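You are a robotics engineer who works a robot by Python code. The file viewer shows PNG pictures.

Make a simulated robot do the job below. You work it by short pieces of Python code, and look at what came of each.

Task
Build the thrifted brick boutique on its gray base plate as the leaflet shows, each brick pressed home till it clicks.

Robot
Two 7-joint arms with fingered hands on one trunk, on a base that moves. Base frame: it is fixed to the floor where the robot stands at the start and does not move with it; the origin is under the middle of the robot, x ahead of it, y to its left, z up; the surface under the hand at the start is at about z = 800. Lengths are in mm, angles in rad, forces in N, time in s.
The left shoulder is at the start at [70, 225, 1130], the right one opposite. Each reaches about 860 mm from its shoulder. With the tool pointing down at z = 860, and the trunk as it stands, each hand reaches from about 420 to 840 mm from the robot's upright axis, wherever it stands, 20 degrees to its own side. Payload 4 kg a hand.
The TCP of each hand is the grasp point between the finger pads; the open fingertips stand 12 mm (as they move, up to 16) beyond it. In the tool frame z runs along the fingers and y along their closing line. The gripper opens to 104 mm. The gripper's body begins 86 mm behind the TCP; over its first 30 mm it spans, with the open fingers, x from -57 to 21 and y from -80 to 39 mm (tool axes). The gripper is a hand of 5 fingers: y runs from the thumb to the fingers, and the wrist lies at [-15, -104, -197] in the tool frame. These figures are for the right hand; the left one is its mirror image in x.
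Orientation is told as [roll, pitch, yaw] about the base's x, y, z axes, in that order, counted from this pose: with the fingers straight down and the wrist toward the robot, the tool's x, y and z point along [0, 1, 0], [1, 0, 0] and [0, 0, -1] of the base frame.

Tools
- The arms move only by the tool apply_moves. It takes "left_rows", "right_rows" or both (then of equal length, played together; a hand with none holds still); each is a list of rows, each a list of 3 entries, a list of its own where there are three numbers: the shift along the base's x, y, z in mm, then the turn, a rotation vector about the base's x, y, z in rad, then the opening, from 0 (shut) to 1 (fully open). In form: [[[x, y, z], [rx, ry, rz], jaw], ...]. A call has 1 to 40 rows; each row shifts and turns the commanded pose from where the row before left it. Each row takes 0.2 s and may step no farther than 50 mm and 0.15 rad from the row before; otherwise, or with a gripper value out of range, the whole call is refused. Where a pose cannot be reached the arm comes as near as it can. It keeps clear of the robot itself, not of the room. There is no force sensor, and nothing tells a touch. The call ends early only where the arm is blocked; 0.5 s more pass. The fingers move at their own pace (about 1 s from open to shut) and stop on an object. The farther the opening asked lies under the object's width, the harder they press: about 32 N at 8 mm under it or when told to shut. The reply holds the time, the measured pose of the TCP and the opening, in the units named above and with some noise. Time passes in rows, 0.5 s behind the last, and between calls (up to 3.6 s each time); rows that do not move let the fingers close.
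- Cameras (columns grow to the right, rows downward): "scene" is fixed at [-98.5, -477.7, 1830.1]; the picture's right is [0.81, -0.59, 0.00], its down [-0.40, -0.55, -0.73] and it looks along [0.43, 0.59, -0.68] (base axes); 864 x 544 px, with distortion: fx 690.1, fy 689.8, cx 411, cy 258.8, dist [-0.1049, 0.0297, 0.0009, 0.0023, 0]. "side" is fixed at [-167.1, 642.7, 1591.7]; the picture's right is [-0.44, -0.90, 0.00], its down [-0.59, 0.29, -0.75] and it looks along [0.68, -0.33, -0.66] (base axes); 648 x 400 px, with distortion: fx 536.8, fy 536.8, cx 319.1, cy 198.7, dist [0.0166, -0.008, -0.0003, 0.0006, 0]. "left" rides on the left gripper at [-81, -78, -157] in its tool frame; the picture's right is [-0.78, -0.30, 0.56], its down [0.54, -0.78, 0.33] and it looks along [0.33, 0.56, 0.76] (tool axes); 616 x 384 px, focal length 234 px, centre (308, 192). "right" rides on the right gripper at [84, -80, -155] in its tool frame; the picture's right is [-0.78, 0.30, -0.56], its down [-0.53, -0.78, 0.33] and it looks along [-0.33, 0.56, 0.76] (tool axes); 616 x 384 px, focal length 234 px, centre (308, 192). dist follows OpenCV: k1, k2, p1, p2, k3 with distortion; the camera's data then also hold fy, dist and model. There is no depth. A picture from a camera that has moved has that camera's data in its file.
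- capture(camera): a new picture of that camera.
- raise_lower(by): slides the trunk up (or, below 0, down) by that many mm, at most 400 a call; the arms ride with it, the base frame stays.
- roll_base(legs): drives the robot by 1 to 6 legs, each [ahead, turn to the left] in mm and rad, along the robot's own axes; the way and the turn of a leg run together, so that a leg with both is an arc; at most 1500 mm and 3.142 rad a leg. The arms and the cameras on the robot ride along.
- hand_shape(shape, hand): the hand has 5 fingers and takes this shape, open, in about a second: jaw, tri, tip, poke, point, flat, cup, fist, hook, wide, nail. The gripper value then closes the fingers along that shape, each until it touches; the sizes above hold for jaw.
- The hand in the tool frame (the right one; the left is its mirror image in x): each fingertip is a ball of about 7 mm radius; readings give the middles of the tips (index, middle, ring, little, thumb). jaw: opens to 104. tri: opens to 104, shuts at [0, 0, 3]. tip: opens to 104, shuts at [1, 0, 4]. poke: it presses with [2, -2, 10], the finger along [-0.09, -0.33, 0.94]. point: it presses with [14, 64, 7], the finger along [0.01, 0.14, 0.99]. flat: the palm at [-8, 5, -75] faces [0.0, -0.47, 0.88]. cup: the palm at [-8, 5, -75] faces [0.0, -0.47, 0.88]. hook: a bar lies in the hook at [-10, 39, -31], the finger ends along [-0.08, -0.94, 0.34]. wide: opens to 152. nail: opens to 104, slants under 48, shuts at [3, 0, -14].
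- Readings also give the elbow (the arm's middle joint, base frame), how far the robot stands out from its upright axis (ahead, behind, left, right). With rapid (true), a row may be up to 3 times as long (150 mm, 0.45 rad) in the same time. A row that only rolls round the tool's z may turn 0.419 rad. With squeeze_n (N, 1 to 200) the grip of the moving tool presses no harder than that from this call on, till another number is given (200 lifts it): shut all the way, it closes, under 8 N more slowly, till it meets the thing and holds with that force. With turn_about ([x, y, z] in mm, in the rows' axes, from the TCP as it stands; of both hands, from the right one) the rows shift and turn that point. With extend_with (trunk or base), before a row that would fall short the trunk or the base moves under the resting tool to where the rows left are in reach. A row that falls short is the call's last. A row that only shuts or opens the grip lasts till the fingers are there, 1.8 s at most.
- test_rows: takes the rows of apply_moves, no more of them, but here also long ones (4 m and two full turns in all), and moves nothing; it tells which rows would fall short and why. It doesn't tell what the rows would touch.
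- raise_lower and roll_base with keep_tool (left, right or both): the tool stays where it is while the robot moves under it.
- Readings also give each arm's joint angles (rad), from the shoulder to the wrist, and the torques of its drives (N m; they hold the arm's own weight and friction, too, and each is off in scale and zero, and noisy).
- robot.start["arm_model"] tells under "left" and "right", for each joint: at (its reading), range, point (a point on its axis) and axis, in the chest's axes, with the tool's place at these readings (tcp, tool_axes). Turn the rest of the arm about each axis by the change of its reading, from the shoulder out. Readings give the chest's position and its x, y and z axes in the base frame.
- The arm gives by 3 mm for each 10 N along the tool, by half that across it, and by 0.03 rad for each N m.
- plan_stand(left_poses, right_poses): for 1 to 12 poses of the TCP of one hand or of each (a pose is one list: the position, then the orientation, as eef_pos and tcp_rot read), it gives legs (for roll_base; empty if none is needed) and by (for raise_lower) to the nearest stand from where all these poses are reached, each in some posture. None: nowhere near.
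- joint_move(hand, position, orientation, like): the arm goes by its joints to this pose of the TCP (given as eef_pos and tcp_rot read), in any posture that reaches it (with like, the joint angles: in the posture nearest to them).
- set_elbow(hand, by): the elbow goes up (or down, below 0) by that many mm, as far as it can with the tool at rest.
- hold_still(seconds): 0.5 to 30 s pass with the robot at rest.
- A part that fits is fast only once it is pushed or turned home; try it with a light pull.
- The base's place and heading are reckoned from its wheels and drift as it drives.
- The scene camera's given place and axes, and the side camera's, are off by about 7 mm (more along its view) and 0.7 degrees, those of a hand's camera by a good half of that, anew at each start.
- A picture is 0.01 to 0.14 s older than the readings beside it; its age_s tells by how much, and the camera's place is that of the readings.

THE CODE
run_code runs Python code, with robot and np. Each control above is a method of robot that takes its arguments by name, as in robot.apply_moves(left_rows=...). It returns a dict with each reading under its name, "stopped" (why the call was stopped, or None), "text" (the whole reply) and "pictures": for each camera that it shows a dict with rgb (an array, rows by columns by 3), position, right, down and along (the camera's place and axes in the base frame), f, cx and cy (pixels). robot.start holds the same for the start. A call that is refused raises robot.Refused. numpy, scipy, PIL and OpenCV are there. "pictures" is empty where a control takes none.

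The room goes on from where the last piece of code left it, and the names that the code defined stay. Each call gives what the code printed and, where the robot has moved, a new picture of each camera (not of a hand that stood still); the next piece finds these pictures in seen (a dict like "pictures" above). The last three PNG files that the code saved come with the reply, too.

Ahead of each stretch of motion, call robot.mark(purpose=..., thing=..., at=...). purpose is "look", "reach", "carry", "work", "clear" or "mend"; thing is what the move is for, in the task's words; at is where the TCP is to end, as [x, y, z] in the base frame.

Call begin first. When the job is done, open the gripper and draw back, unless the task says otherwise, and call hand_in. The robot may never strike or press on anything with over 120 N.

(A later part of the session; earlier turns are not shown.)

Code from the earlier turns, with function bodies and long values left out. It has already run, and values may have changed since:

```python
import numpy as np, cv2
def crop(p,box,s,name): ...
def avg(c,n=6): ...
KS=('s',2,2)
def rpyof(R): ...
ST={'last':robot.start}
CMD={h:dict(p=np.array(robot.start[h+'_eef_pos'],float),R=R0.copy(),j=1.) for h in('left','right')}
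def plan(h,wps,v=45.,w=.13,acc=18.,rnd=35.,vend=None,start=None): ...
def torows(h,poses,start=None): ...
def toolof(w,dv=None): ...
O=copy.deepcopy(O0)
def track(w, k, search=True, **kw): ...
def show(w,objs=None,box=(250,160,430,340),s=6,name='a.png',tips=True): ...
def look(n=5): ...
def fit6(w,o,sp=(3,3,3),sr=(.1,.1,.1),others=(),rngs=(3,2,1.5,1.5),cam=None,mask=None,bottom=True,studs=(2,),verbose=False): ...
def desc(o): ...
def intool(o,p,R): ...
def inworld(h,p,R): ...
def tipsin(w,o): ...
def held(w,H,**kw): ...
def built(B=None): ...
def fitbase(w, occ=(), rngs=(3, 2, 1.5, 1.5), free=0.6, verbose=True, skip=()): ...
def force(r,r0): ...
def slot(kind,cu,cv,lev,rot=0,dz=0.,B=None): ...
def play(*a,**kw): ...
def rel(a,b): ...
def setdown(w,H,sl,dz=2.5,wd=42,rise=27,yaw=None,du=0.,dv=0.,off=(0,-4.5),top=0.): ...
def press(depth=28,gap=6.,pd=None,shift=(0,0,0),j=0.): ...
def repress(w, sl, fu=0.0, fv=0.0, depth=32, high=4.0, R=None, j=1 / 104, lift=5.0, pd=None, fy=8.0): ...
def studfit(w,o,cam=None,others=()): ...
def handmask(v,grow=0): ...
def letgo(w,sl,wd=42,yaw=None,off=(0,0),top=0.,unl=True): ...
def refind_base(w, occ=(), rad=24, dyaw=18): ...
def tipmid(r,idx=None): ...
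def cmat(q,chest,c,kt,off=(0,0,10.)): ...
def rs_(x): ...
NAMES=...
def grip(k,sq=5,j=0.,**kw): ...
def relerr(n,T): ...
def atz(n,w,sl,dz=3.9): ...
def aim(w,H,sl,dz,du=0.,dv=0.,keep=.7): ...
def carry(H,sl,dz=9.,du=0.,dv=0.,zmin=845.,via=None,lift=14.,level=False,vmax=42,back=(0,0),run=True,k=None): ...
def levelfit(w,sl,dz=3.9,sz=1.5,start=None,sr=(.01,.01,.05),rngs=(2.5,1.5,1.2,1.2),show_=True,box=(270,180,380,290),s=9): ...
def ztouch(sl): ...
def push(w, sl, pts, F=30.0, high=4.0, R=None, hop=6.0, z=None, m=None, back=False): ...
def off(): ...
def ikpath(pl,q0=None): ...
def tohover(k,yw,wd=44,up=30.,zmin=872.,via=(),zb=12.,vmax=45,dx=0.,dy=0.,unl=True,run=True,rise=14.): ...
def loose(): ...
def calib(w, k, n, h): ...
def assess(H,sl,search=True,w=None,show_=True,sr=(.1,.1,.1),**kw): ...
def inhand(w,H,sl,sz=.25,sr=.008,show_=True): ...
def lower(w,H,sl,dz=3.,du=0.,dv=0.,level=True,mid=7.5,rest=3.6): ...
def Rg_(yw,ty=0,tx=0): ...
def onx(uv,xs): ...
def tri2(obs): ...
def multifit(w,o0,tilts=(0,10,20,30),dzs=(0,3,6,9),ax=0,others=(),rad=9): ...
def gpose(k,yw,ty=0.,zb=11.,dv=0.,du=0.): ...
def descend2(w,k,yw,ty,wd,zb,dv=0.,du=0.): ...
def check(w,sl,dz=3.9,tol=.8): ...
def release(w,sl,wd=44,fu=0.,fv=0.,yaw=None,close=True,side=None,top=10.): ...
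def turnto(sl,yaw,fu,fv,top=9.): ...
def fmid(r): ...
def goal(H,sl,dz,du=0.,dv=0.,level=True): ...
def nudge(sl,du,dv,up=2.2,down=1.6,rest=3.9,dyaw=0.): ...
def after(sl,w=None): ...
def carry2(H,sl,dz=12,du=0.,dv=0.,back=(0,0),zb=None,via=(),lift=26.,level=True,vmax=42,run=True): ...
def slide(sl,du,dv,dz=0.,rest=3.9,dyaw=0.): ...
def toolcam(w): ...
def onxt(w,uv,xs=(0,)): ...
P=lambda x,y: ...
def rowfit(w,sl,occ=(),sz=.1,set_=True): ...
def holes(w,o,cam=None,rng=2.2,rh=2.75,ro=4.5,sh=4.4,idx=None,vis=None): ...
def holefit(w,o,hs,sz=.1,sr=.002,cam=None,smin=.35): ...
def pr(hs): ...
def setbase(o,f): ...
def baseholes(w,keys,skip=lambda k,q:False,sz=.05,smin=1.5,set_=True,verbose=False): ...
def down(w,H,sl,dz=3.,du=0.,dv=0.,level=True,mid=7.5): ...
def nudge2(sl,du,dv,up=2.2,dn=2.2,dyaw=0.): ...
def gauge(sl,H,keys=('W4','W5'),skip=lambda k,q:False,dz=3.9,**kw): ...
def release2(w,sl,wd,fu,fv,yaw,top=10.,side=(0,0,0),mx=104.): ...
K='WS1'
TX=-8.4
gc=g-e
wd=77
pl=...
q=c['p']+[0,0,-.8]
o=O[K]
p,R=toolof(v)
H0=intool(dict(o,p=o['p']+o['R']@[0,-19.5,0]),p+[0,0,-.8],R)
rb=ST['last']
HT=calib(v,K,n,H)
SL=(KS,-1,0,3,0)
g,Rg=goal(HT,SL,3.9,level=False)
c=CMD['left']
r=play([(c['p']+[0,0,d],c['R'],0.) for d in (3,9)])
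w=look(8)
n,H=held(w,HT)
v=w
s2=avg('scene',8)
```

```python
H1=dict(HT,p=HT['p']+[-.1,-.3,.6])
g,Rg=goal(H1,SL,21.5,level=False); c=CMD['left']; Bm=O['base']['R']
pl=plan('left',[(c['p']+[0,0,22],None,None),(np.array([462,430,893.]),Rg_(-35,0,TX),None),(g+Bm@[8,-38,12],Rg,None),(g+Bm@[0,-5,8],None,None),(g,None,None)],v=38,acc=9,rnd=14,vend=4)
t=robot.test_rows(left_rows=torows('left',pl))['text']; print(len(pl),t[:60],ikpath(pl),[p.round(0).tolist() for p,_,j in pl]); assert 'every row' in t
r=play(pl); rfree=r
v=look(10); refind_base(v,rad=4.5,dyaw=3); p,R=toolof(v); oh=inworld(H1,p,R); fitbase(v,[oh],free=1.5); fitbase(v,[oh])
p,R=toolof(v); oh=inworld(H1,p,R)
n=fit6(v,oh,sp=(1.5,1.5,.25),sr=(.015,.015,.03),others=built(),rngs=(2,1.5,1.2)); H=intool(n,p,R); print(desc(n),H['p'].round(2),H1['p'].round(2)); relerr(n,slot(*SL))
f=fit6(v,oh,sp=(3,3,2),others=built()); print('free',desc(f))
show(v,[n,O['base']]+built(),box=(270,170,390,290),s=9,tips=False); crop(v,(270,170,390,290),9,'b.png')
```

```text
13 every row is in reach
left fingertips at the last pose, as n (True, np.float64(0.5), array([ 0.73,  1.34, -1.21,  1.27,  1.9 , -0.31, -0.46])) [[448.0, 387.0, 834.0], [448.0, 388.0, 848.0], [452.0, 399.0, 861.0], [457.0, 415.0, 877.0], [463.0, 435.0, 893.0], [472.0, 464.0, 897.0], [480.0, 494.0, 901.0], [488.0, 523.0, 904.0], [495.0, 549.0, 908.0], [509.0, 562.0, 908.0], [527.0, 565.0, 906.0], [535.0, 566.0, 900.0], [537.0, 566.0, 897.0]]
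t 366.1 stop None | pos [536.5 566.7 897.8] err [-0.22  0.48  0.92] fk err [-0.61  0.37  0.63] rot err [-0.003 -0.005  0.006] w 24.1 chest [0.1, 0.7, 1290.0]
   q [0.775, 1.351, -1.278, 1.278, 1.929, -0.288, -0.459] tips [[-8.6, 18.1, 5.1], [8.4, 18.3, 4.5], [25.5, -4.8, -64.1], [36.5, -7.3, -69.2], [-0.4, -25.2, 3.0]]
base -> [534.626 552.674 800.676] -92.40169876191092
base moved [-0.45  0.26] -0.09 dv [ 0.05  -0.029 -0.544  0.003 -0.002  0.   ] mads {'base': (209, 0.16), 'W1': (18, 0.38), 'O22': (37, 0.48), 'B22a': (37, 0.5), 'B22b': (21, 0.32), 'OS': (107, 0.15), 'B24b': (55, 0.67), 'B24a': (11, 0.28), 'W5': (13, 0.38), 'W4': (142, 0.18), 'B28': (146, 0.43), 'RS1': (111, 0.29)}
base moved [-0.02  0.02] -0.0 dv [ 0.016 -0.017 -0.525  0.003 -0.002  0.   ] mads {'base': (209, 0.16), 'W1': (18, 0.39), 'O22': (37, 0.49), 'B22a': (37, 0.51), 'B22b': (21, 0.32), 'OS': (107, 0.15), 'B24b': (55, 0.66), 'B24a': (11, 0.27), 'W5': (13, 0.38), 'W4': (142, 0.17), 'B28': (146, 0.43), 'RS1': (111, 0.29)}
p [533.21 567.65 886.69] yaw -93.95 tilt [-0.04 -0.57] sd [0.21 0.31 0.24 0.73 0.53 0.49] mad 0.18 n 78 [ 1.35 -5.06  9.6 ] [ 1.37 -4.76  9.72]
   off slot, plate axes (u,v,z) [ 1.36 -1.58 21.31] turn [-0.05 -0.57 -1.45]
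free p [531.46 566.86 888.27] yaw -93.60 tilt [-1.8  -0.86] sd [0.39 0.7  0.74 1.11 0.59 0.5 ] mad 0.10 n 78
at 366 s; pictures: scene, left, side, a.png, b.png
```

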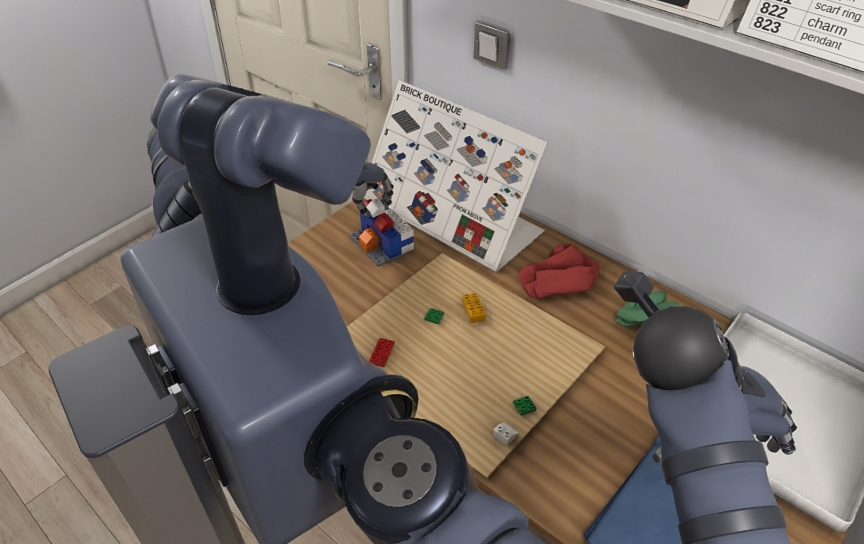

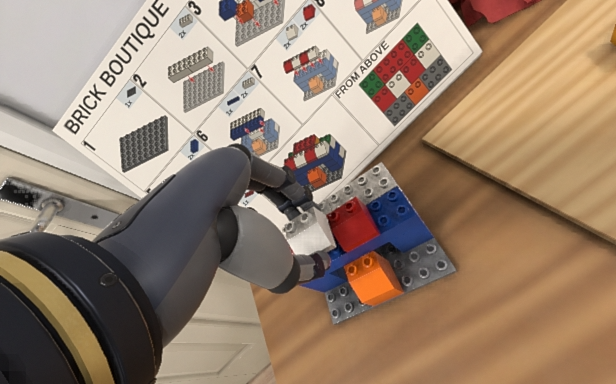

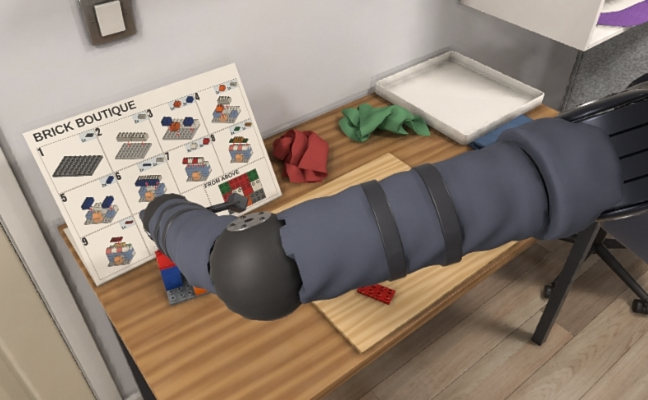

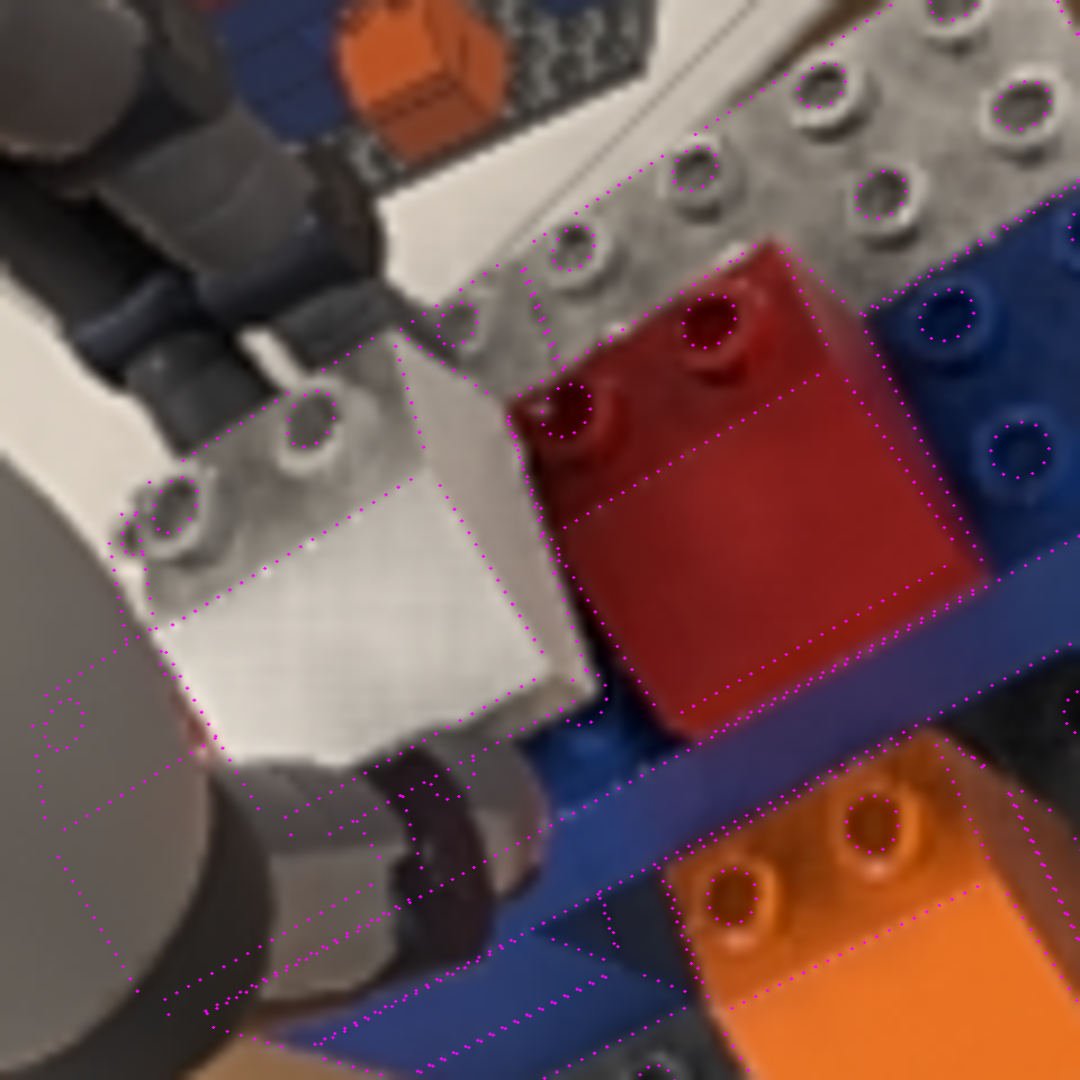

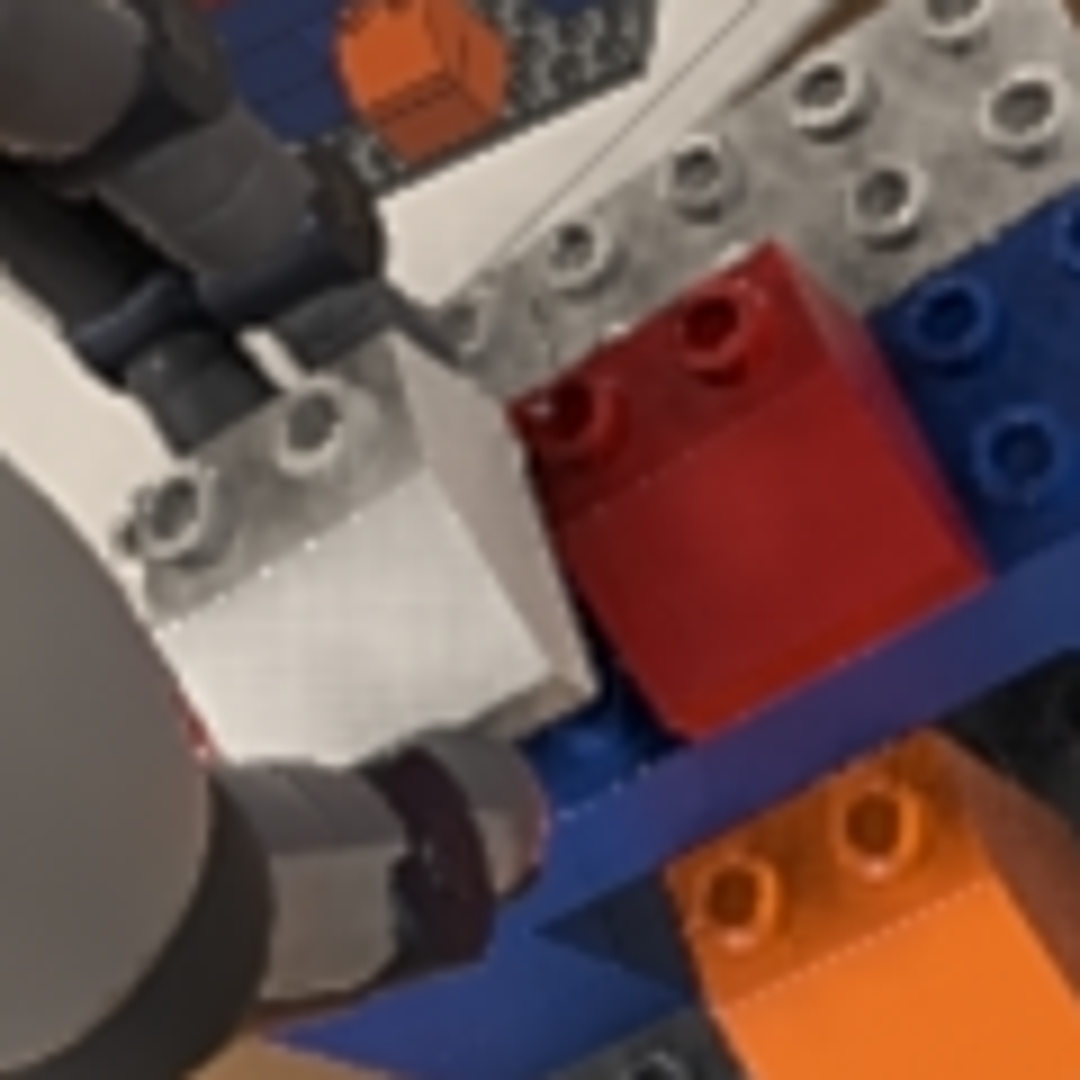

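```python
vis=lambda k,q: (k=='W4' and (q['s'][0]<15 or (q['s'][1]<30 and q['s'][0]<30))) or (k=='B28' and q['s'][0]<34)
baseholes(v,['W4','B28','OS'],skip=vis,smin=1.8,verbose=True)
e,a=relerr(n,slot(*SL))
def step(w,H,sl,dz,du=0.,dv=0.,pre=None,rows=1):
    g,Rg=aim(w,H,sl,dz,du=du,dv=dv,keep=1.); c=CMD['left']; ps=[]
    if pre is not None: ps.append((np.r_[g[:2],c['p'][2]+pre],Rg,c['j']))
    z0=ps[-1][0][2] if ps else c['p'][2]
    ps+=[(np.r_[g[:2],z0+(g[2]-z0)*(i+1)/rows],Rg,c['j']) for i in range(rows)]
    r=play(ps); print('force',force(r,rfree).round(1)); return r
def gauge2(H,sl,keys=('W4','B28','OS'),skip=None,sz=.25,box=(270,170,390,290)):
    w=look(10); p,R=toolof(w); oh=inworld(H,p,R); fitbase(w,[oh],free=1.5); baseholes(w,keys,skip=skip or vis,smin=1.8)
    p,R=toolof(w); oh=inworld(H,p,R)
    n=fit6(w,oh,sp=(1.5,1.5,sz),sr=(.012,.012,.03),others=built(),rngs=(2,1.5,1.2)); h=intool(n,p,R); print(desc(n),h['p'].round(2)); relerr(n,slot(*sl))
    show(w,[n,O['base']]+built(),box=box,s=9,tips=False); crop(w,box,9,'b.png'); return w,n,h
r=step(v,H,SL,19.8)
v,n,H2=gauge2(H,SL)
```

```text
shift [ 0.05 -0.24  0.01] rms 0.105 11
base [533.91 552.92 800.68] -92.37
[((3, 5), [-0.0, 0.3], np.float64(2.56)), ((5, 3), [0.2, 0.2], np.float64(2.97)), ((5, 5), [-0.1, 0.1], np.float64(3.55)), ((7, 3), [-0.0, 0.1], np.float64(3.46)), ((7, 5), [-0.1, 0.1], np.float64(3.52)), ((7, 1), [-0.0, -0.0], np.float64(2.36)), ((7, -1), [-0.0, 0.1], np.float64(2.32)), ((5, 1), [-0.1, 0.1], np.float64(2.12)), ((5, -1), [-0.0, 0.1], np.float64(1.81)), ((-1, -3), [-0.1, -0.0], np.float64(2.42)), ((1, -3), [-0.1, -0.1], np.float64(2.43))]
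  shift [-0.01  0.01  0.01] rms 0.112 11
base [533.92 552.93 800.68] -92.38
   off slot, plate axes (u,v,z) [ 1.32 -1.32 21.31] turn [-0.05 -0.57 -1.57]
t 366.6 stop None | pos [538.  567.6 895.7] err [-0.12  0.12  0.34] fk err [-0.71 -0.6   0.07] rot err [-0.001 -0.     0.005] w 24.1 chest [0.1, 0.5, 1290.0]
   q [0.81, 1.349, -1.325, 1.288, 1.815, -0.267, -0.328] tips [[-8.6, 18.1, 5.1], [8.4, 18.3, 4.5], [25.5, -4.8, -64.1], [36.5, -7.3, -69.2], [-0.4, -25.2, 3.0]]
force [-2.6 -0.7  1.9]
base moved [-0.19 -0.91] -0.03 dv [ 0.021  0.101  0.355  0.002 -0.003  0.   ] mads {'base': (210, 0.18), 'W1': (18, 0.69), 'O22': (39, 0.34), 'B22a': (39, 0.58), 'B22b': (21, 0.85), 'OS': (109, 0.18), 'B24b': (57, 0.46), 'B24a': (16, 0.52), 'W5': (24, 0.4), 'W4': (146, 0.18), 'B28': (149, 0.31), 'RS1': (112, 0.32)}
  shift [ 0.06 -0.15  0.01] rms 0.135 11
base [533.58 551.97 800.68] -92.34
  shift [-0.    0.01  0.01] rms 0.127 11
base [533.59 551.97 800.68] -92.35
p [534.18 568.71 885.89] yaw -92.36 tilt [-0.22  0.02] sd [0.21 0.28 0.24 0.59 0.47 0.44] mad 0.18 n 79 [ 1.38 -5.11  9.53]
   off slot, plate axes (u,v,z) [-0.75 -0.09 20.52] turn [-0.22  0.02 -0.02]
at 367 s; pictures: scene, side, a.png, b.png
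```

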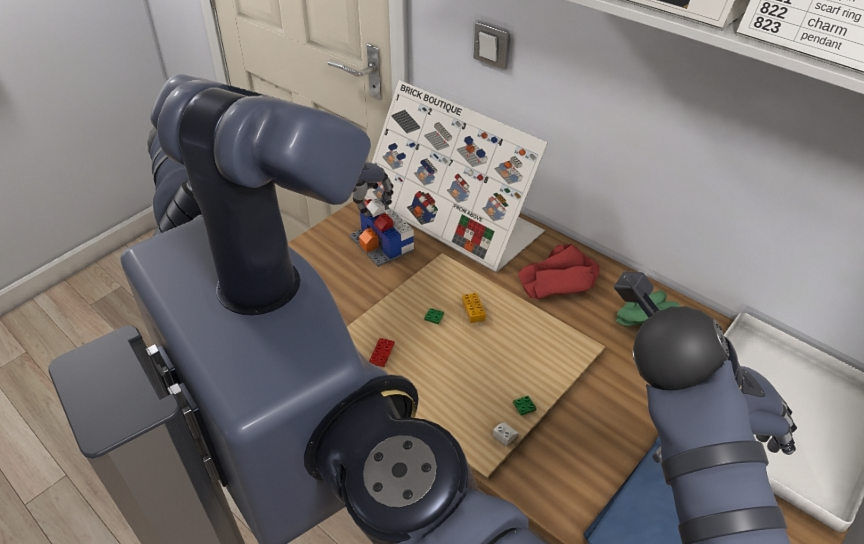

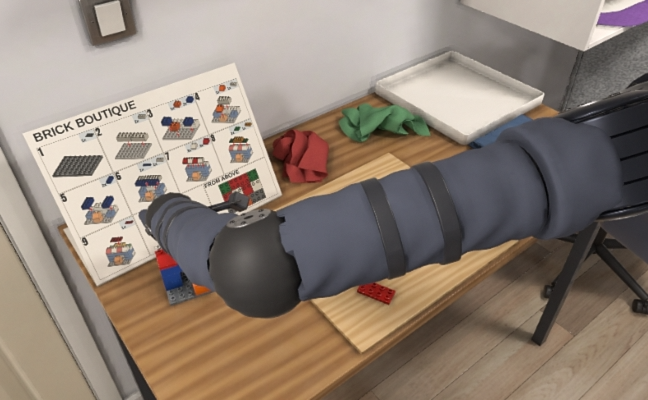

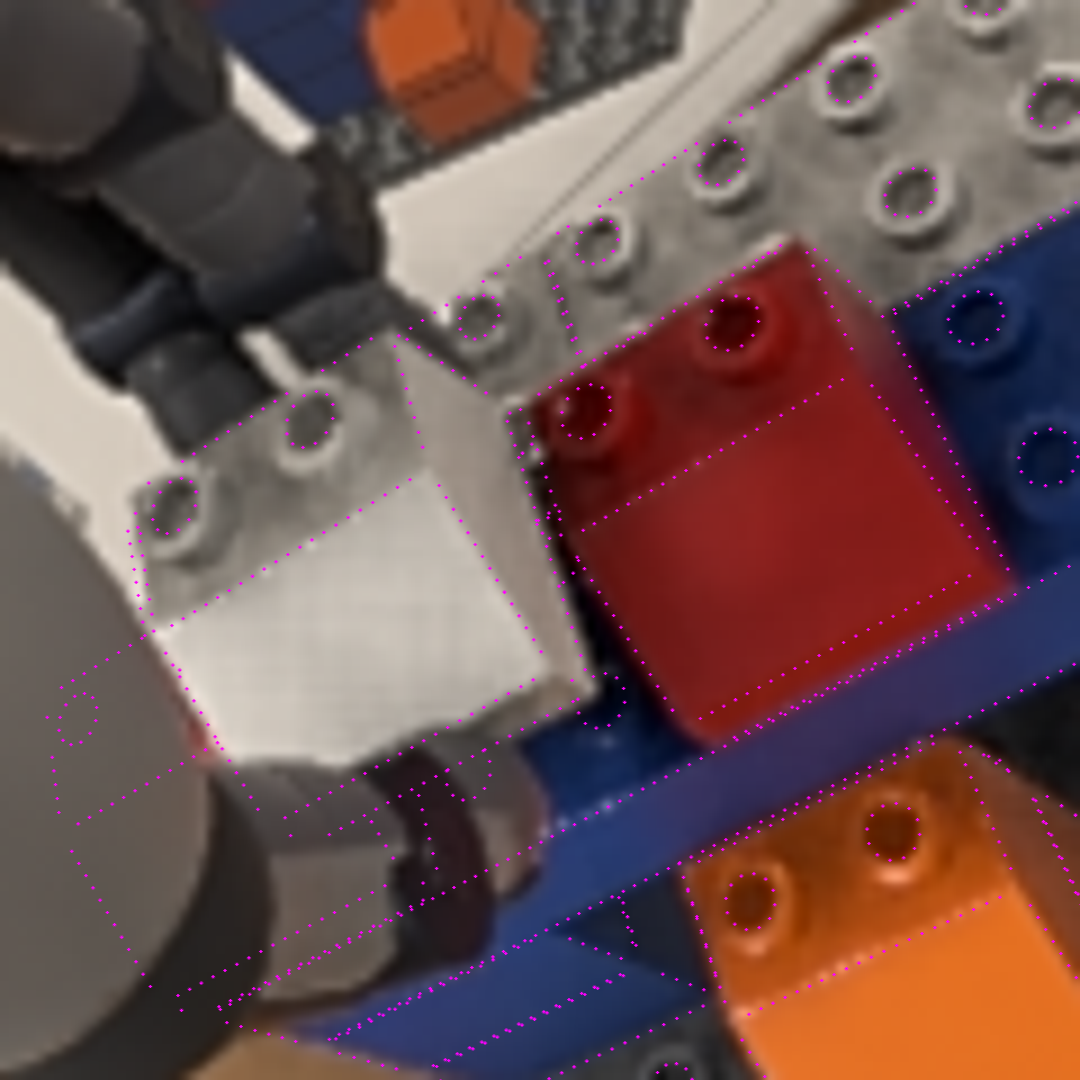

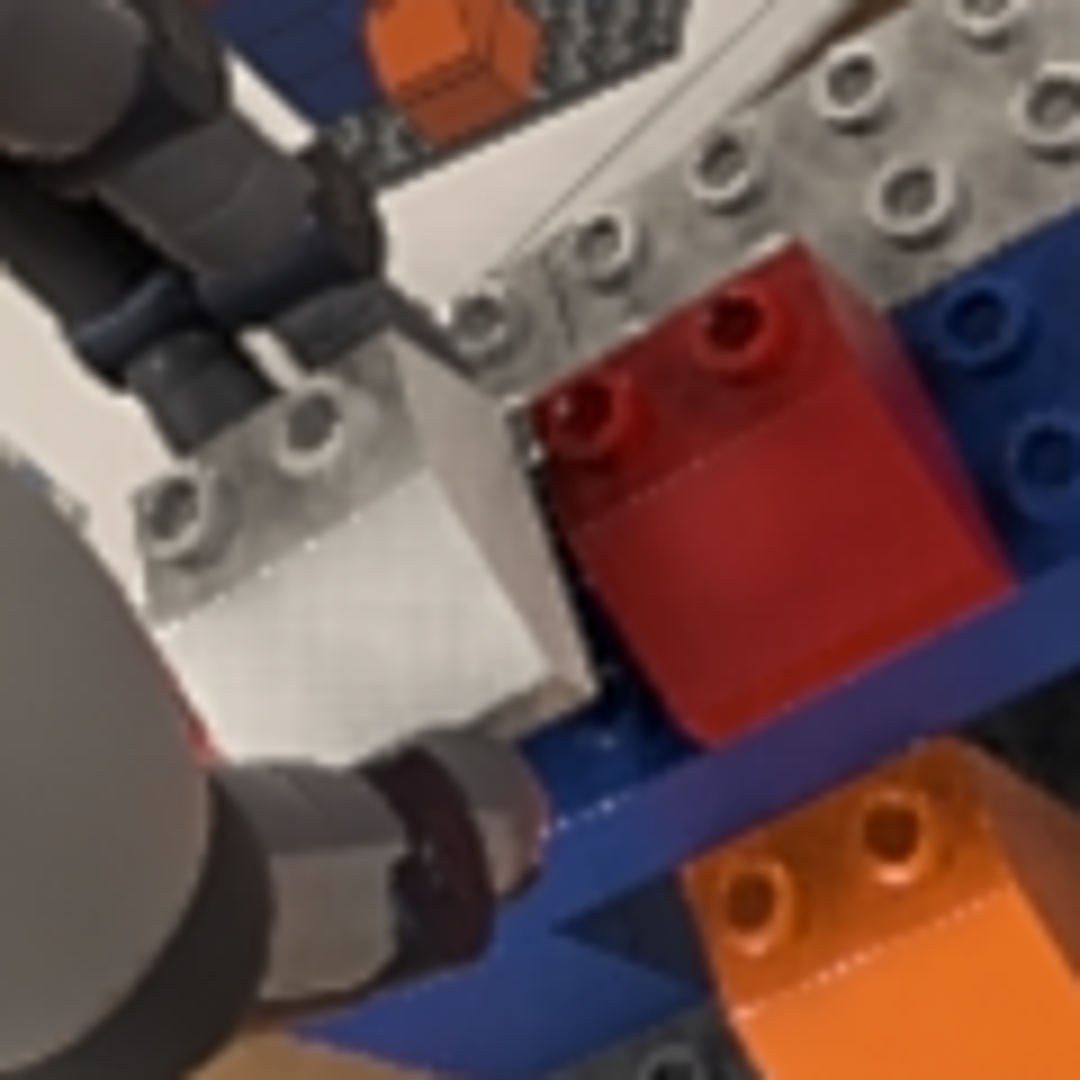

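```python
c=CMD['left']; Bm=O['base']['R']; r=play([(c['p']+Bm@[.7,0,-1.2],c['R'],c['j'])]); print(force(r,rfree).round(1)); rfree=r
H=H2; v,n,H2=gauge2(H,SL)
```

```text
t 367.1 stop None | pos [538.3 566.2 894.4] err [ 0.21 -0.58  0.24] fk err [-0.25 -0.38  0.64] rot err [ 0.001 -0.002  0.005] w 24.1 chest [-0.0, 0.6, 1290.0]
   q [0.812, 1.347, -1.328, 1.288, 1.805, -0.265, -0.318] tips [[-8.6, 18.1, 5.1], [8.4, 18.3, 4.5], [25.5, -4.8, -64.1], [36.5, -7.3, -69.2], [-0.4, -25.2, 3.0]]
[-2.  -0.3  1.3]
base moved [ 0.25 -0.16] -0.09 dv [-0.028  0.017 -0.008  0.002 -0.003  0.   ] mads {'base': (208, 0.17), 'W1': (18, 0.68), 'O22': (39, 0.51), 'B22a': (39, 0.58), 'B22b': (21, 0.64), 'OS': (109, 0.18), 'B24b': (58, 0.36), 'B24a': (11, 0.35), 'W5': (16, 0.51), 'W4': (142, 0.15), 'B28': (143, 0.34), 'RS1': (112, 0.31)}
  shift [ 0.02 -0.13  0.01] rms 0.123 11
base [533.71 551.8  800.68] -92.45
  shift [ 0.   -0.01  0.01] rms 0.111 11
base [533.7  551.8  800.68] -92.41
p [534.26 566.93 884.44] yaw -92.71 tilt [-0.44 -0.23] sd [0.19 0.28 0.24 0.59 0.46 0.43] mad 0.11 n 79 [ 1.19 -5.19  9.47]
   off slot, plate axes (u,v,z) [ 0.85 -0.07 19.06] turn [-0.44 -0.23 -0.31]
at 367 s; pictures: scene, side, a.png, b.png
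```

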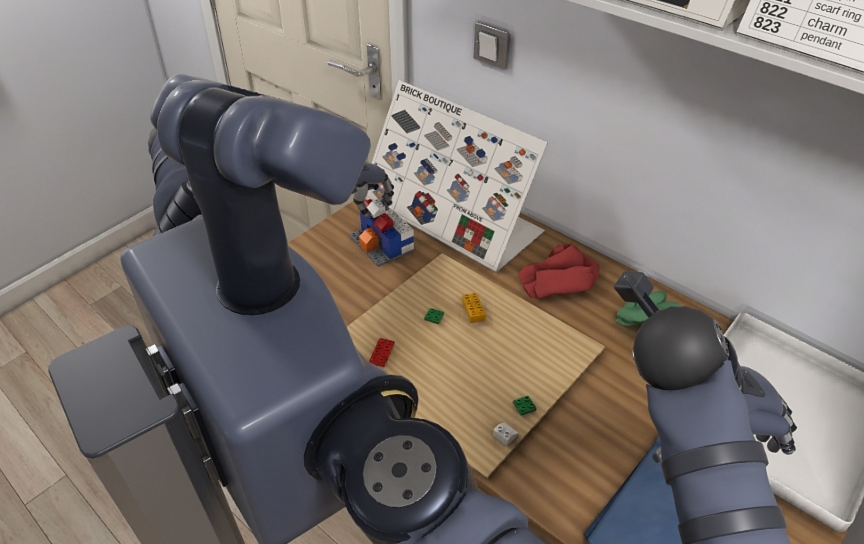

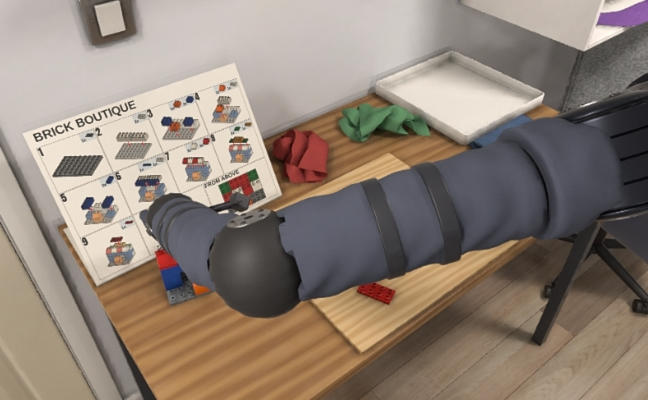

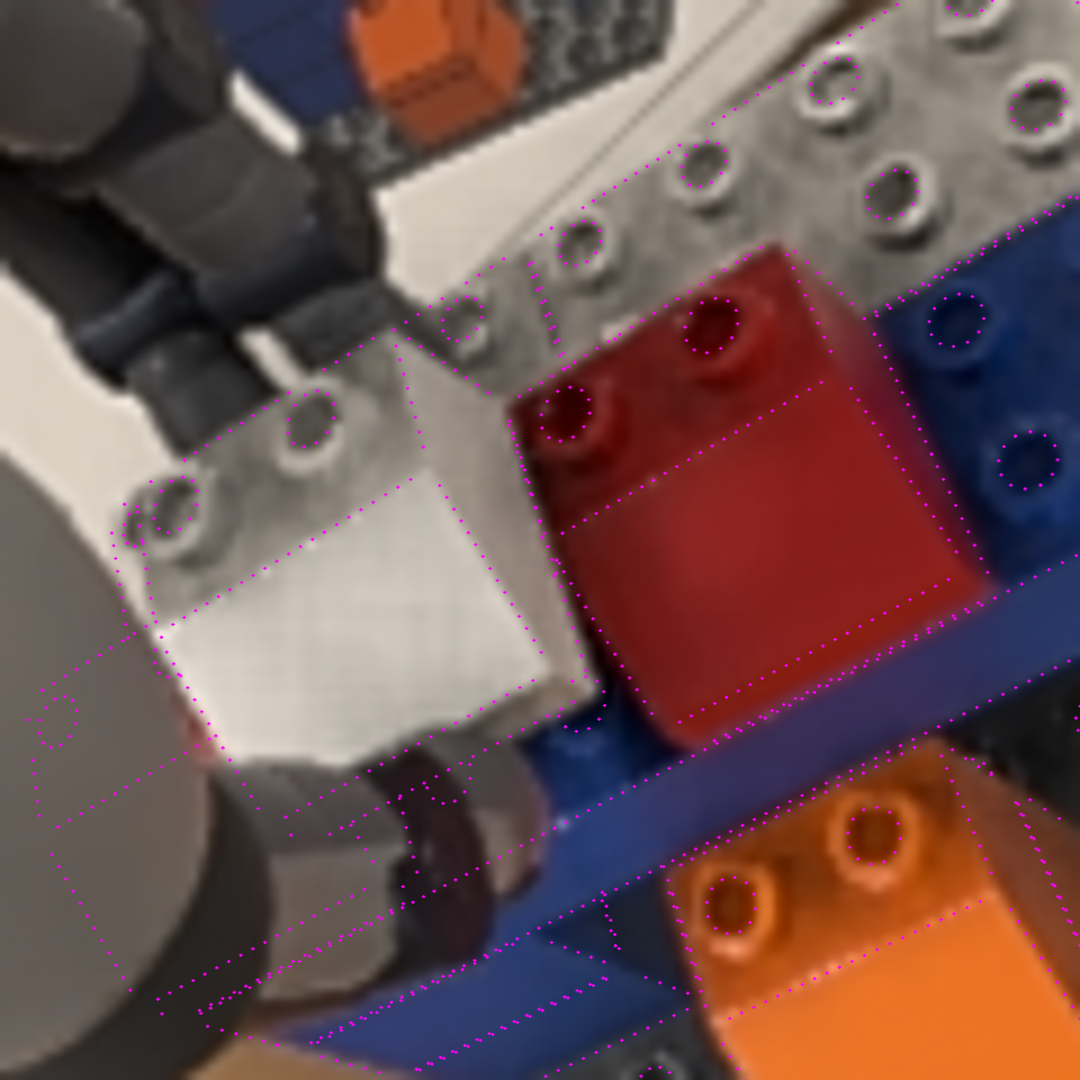

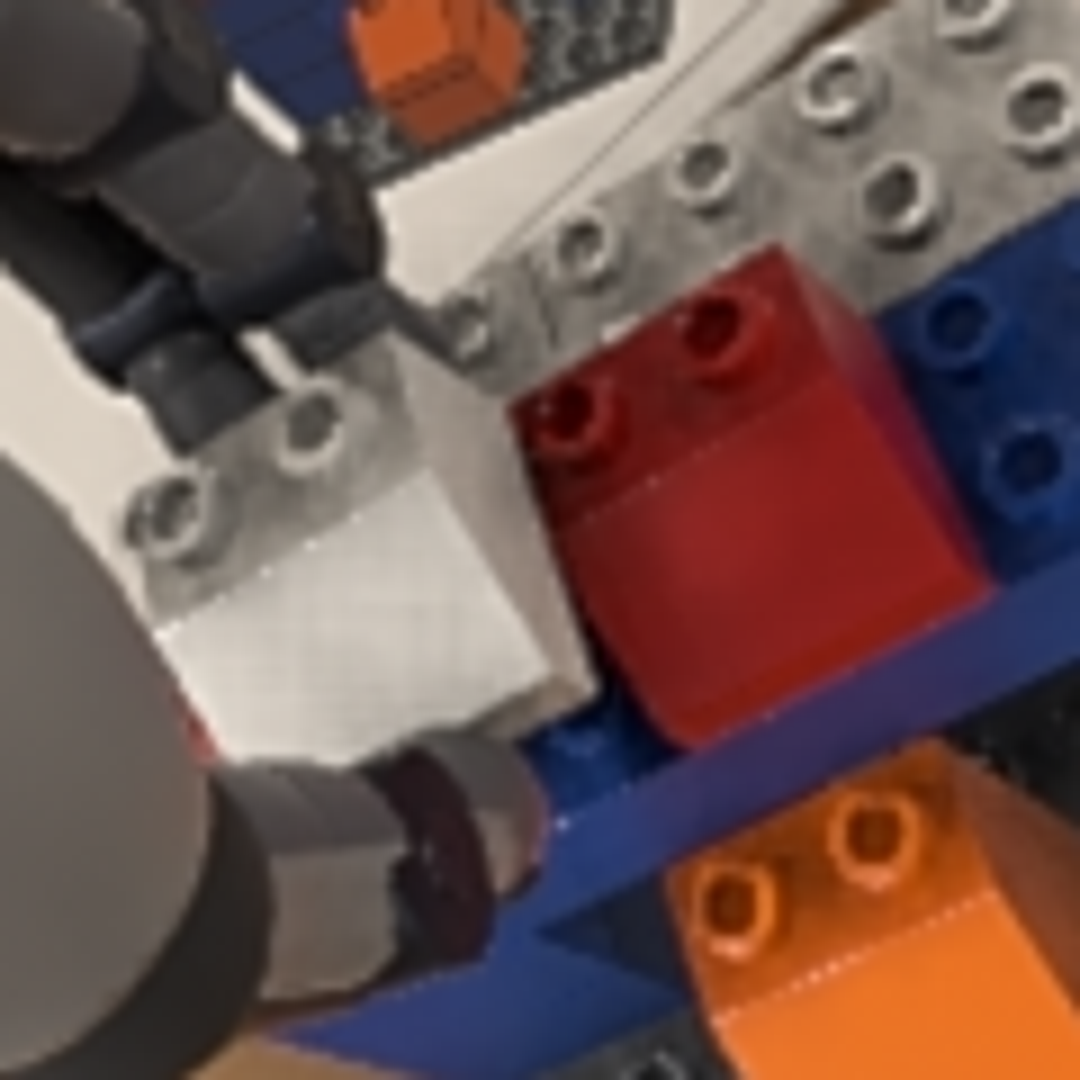

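```python
c=CMD['left']; Bm=O['base']['R']
r=play([(c['p']+Bm@[-.6,0,-.3],c['R'],c['j']),(c['p']+Bm@[-.7,0,-1.6],c['R'],c['j']),(c['p']+Bm@[-.7,0,-3.4],c['R'],c['j'])]); print(force(r,rfree).round(1))
v,n,H2=gauge2(H,SL,sz=.8)
```

```text
t 368.0 stop None | pos [538.2 566.9 892.5] err [ 0.08 -0.58  1.74] fk err [0.6  0.42 1.08] rot err [ 0.001 -0.002  0.005] w 24.1 chest [0.1, 0.6, 1290.0]
   q [0.801, 1.339, -1.319, 1.274, 1.827, -0.262, -0.344] tips [[-8.6, 18.1, 5.1], [8.4, 18.3, 4.5], [25.5, -4.8, -64.1], [36.5, -7.3, -69.2], [-0.4, -25.2, 3.0]]
[ 0.1 -0.2  0.4]
base moved [-0.24  0.27] -0.01 dv [ 0.027 -0.03  -1.032  0.002 -0.003  0.   ] mads {'base': (210, 0.2), 'W1': (18, 0.66), 'O22': (40, 0.34), 'B22a': (39, 0.62), 'B22b': (22, 0.57), 'OS': (109, 0.16), 'B24b': (58, 0.55), 'B24a': (9, 0.22), 'W5': (14, 0.44), 'W4': (145, 0.2), 'B28': (141, 0.34), 'RS1': (112, 0.32)}
  shift [ 0.06 -0.27  0.01] rms 0.145 11
base [533.19 552.01 800.68] -92.27
  shift [ 0.   -0.    0.01] rms 0.152 11
base [533.19 552.01 800.68] -92.29
p [534.37 567.78 881.04] yaw -93.13 tilt [-0.29 -0.35] sd [0.36 0.48 0.57 0.61 0.49 0.49] mad 0.11 n 68 [ 0.9  -5.29  9.21]
   off slot, plate axes (u,v,z) [ 0.19  0.56 15.66] turn [-0.29 -0.35 -0.84]
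at 368 s; pictures: scene, left, side, a.png, b.png
```

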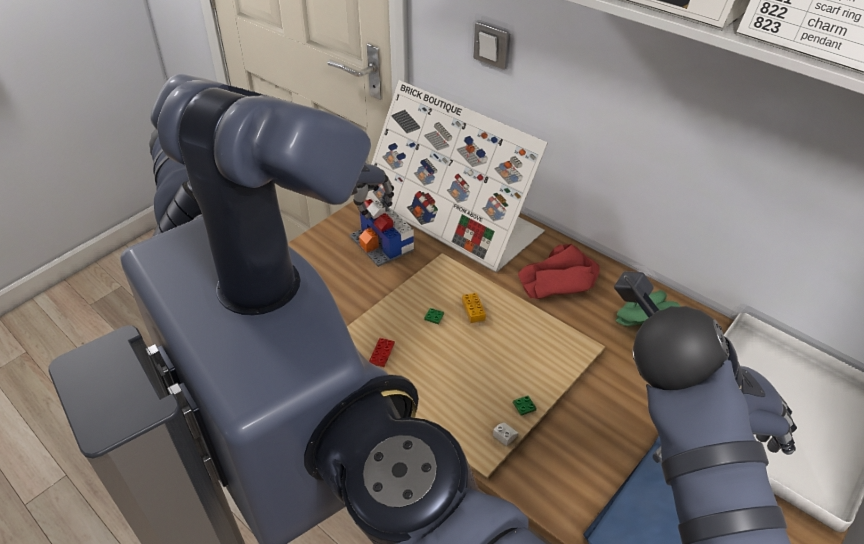

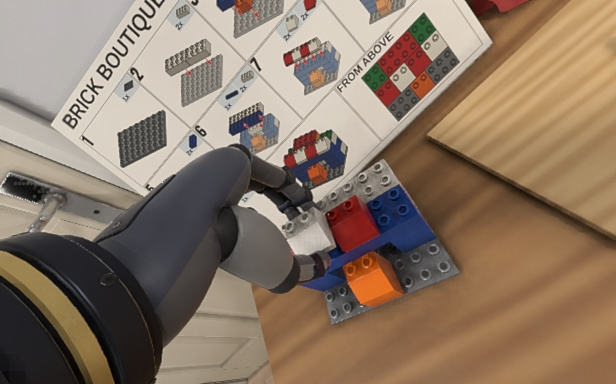

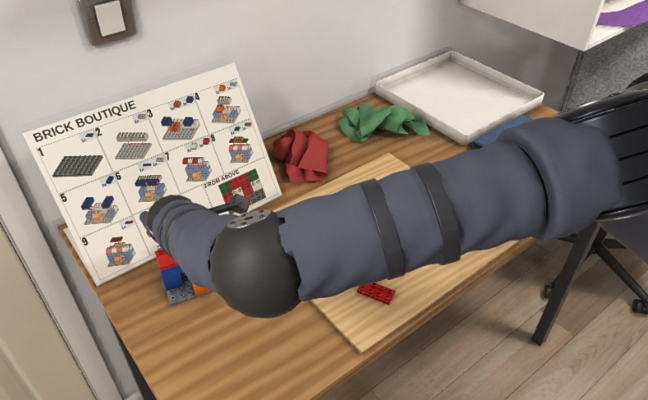

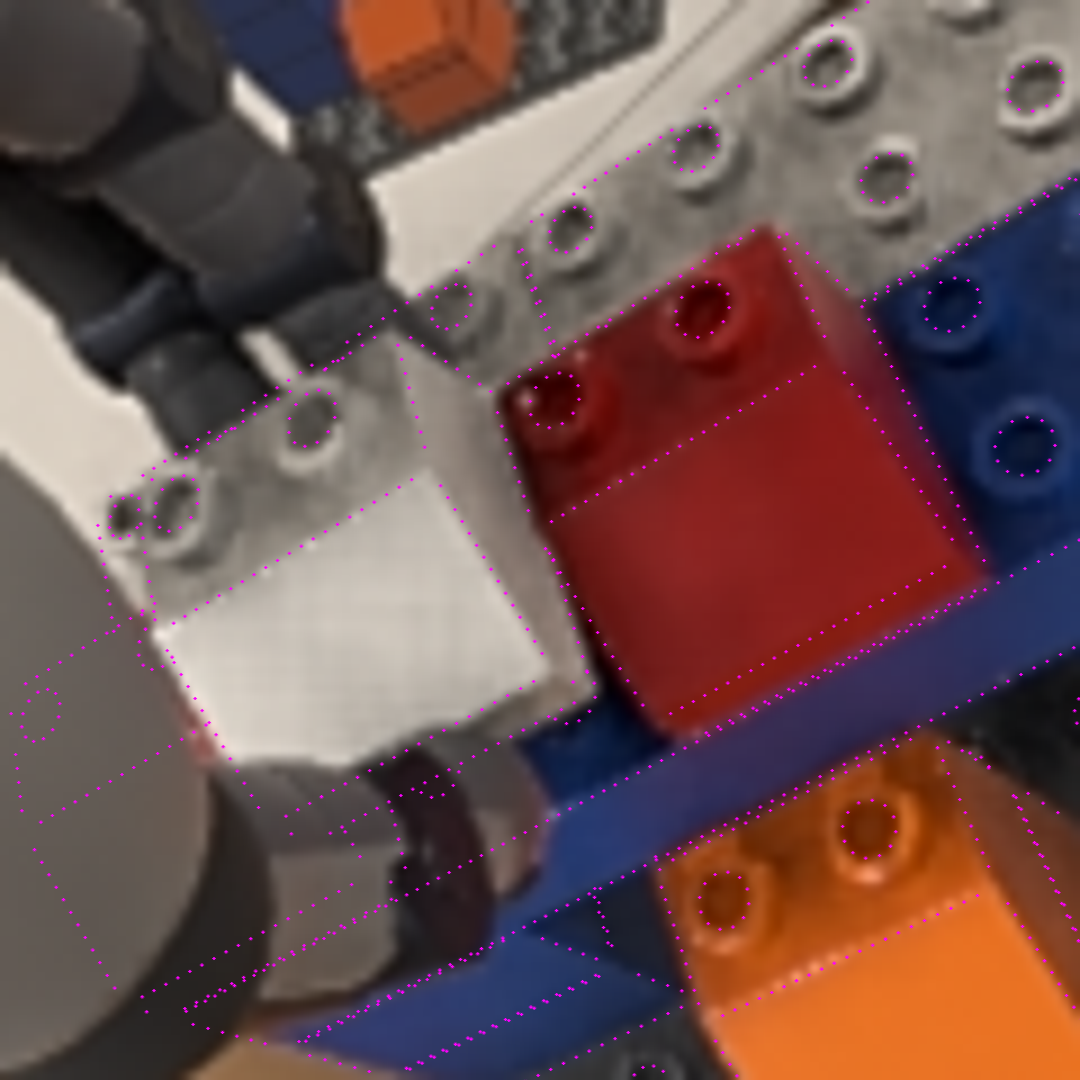

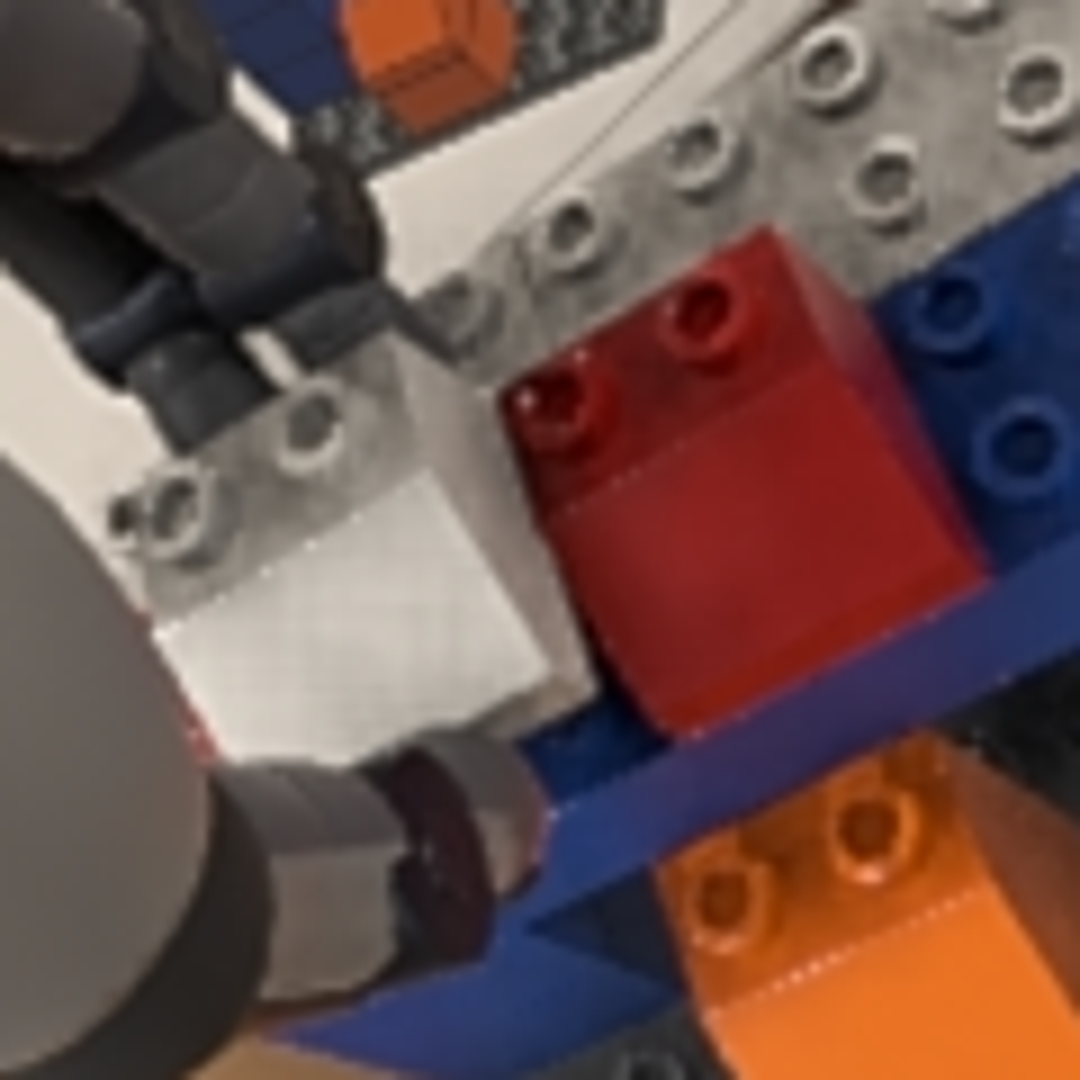

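```python
c=CMD['left']; Bm=O['base']['R']
r=play([(c['p']+Bm@[0,-.3,-d],c['R'],c['j']) for d in (3,6.5,9.5,11.5,12.8)]); print(force(r,rfree).round(1))
v,n,H2=gauge2(H,SL,sz=.8); atz(n,v,SL)
```

```text
t 369.3 stop None | pos [538.2 567.3 879.6] err [ 0.38 -0.19  1.64] fk err [-0.2 -0.3  0.8] rot err [ 0.001 -0.002  0.005] w 25.6 chest [-0.1, 0.4, 1290.0]
   q [0.766, 1.316, -1.302, 1.246, 1.874, -0.246, -0.401] tips [[-8.6, 18.1, 5.1], [9.4, 17.7, 3.6], [25.5, -4.8, -64.1], [36.5, -7.3, -69.2], [-0.4, -25.2, 3.0]]
[-0.7 -1.   1.8]
base moved [0.76 0.35] -0.16 dv [-0.084 -0.038  0.147  0.003 -0.003  0.   ] mads {'base': (211, 0.16), 'W1': (18, 0.6), 'O22': (42, 0.29), 'B22a': (42, 0.57), 'B22b': (21, 1.04), 'OS': (113, 0.2), 'B24b': (60, 0.48), 'B24a': (2, 0.14), 'W5': (10, 0.38), 'W4': (140, 0.14), 'B28': (132, 0.3), 'RS2': (1, 0.18), 'RS1': (103, 0.3)}
  shift [ 0.05 -0.19  0.01] rms 0.118 11
base [533.76 552.32 800.68] -92.34
  shift [0.   0.01 0.01] rms 0.122 11
base [533.77 552.31 800.68] -92.35
p [534.15 568.04 869.29] yaw -91.90 tilt [-0.08  0.41] sd [0.44 0.51 0.62 0.63 0.57 0.57] mad 0.09 n 55 [ 0.77 -5.28  8.91]
   off slot, plate axes (u,v,z) [ 0.28 -0.27  3.92] turn [-0.09  0.41  0.46]
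   if it rests at 3.9 : [ 0.27 -0.26  3.9 ]
at 369 s; pictures: scene, left, side, a.png, b.png
```

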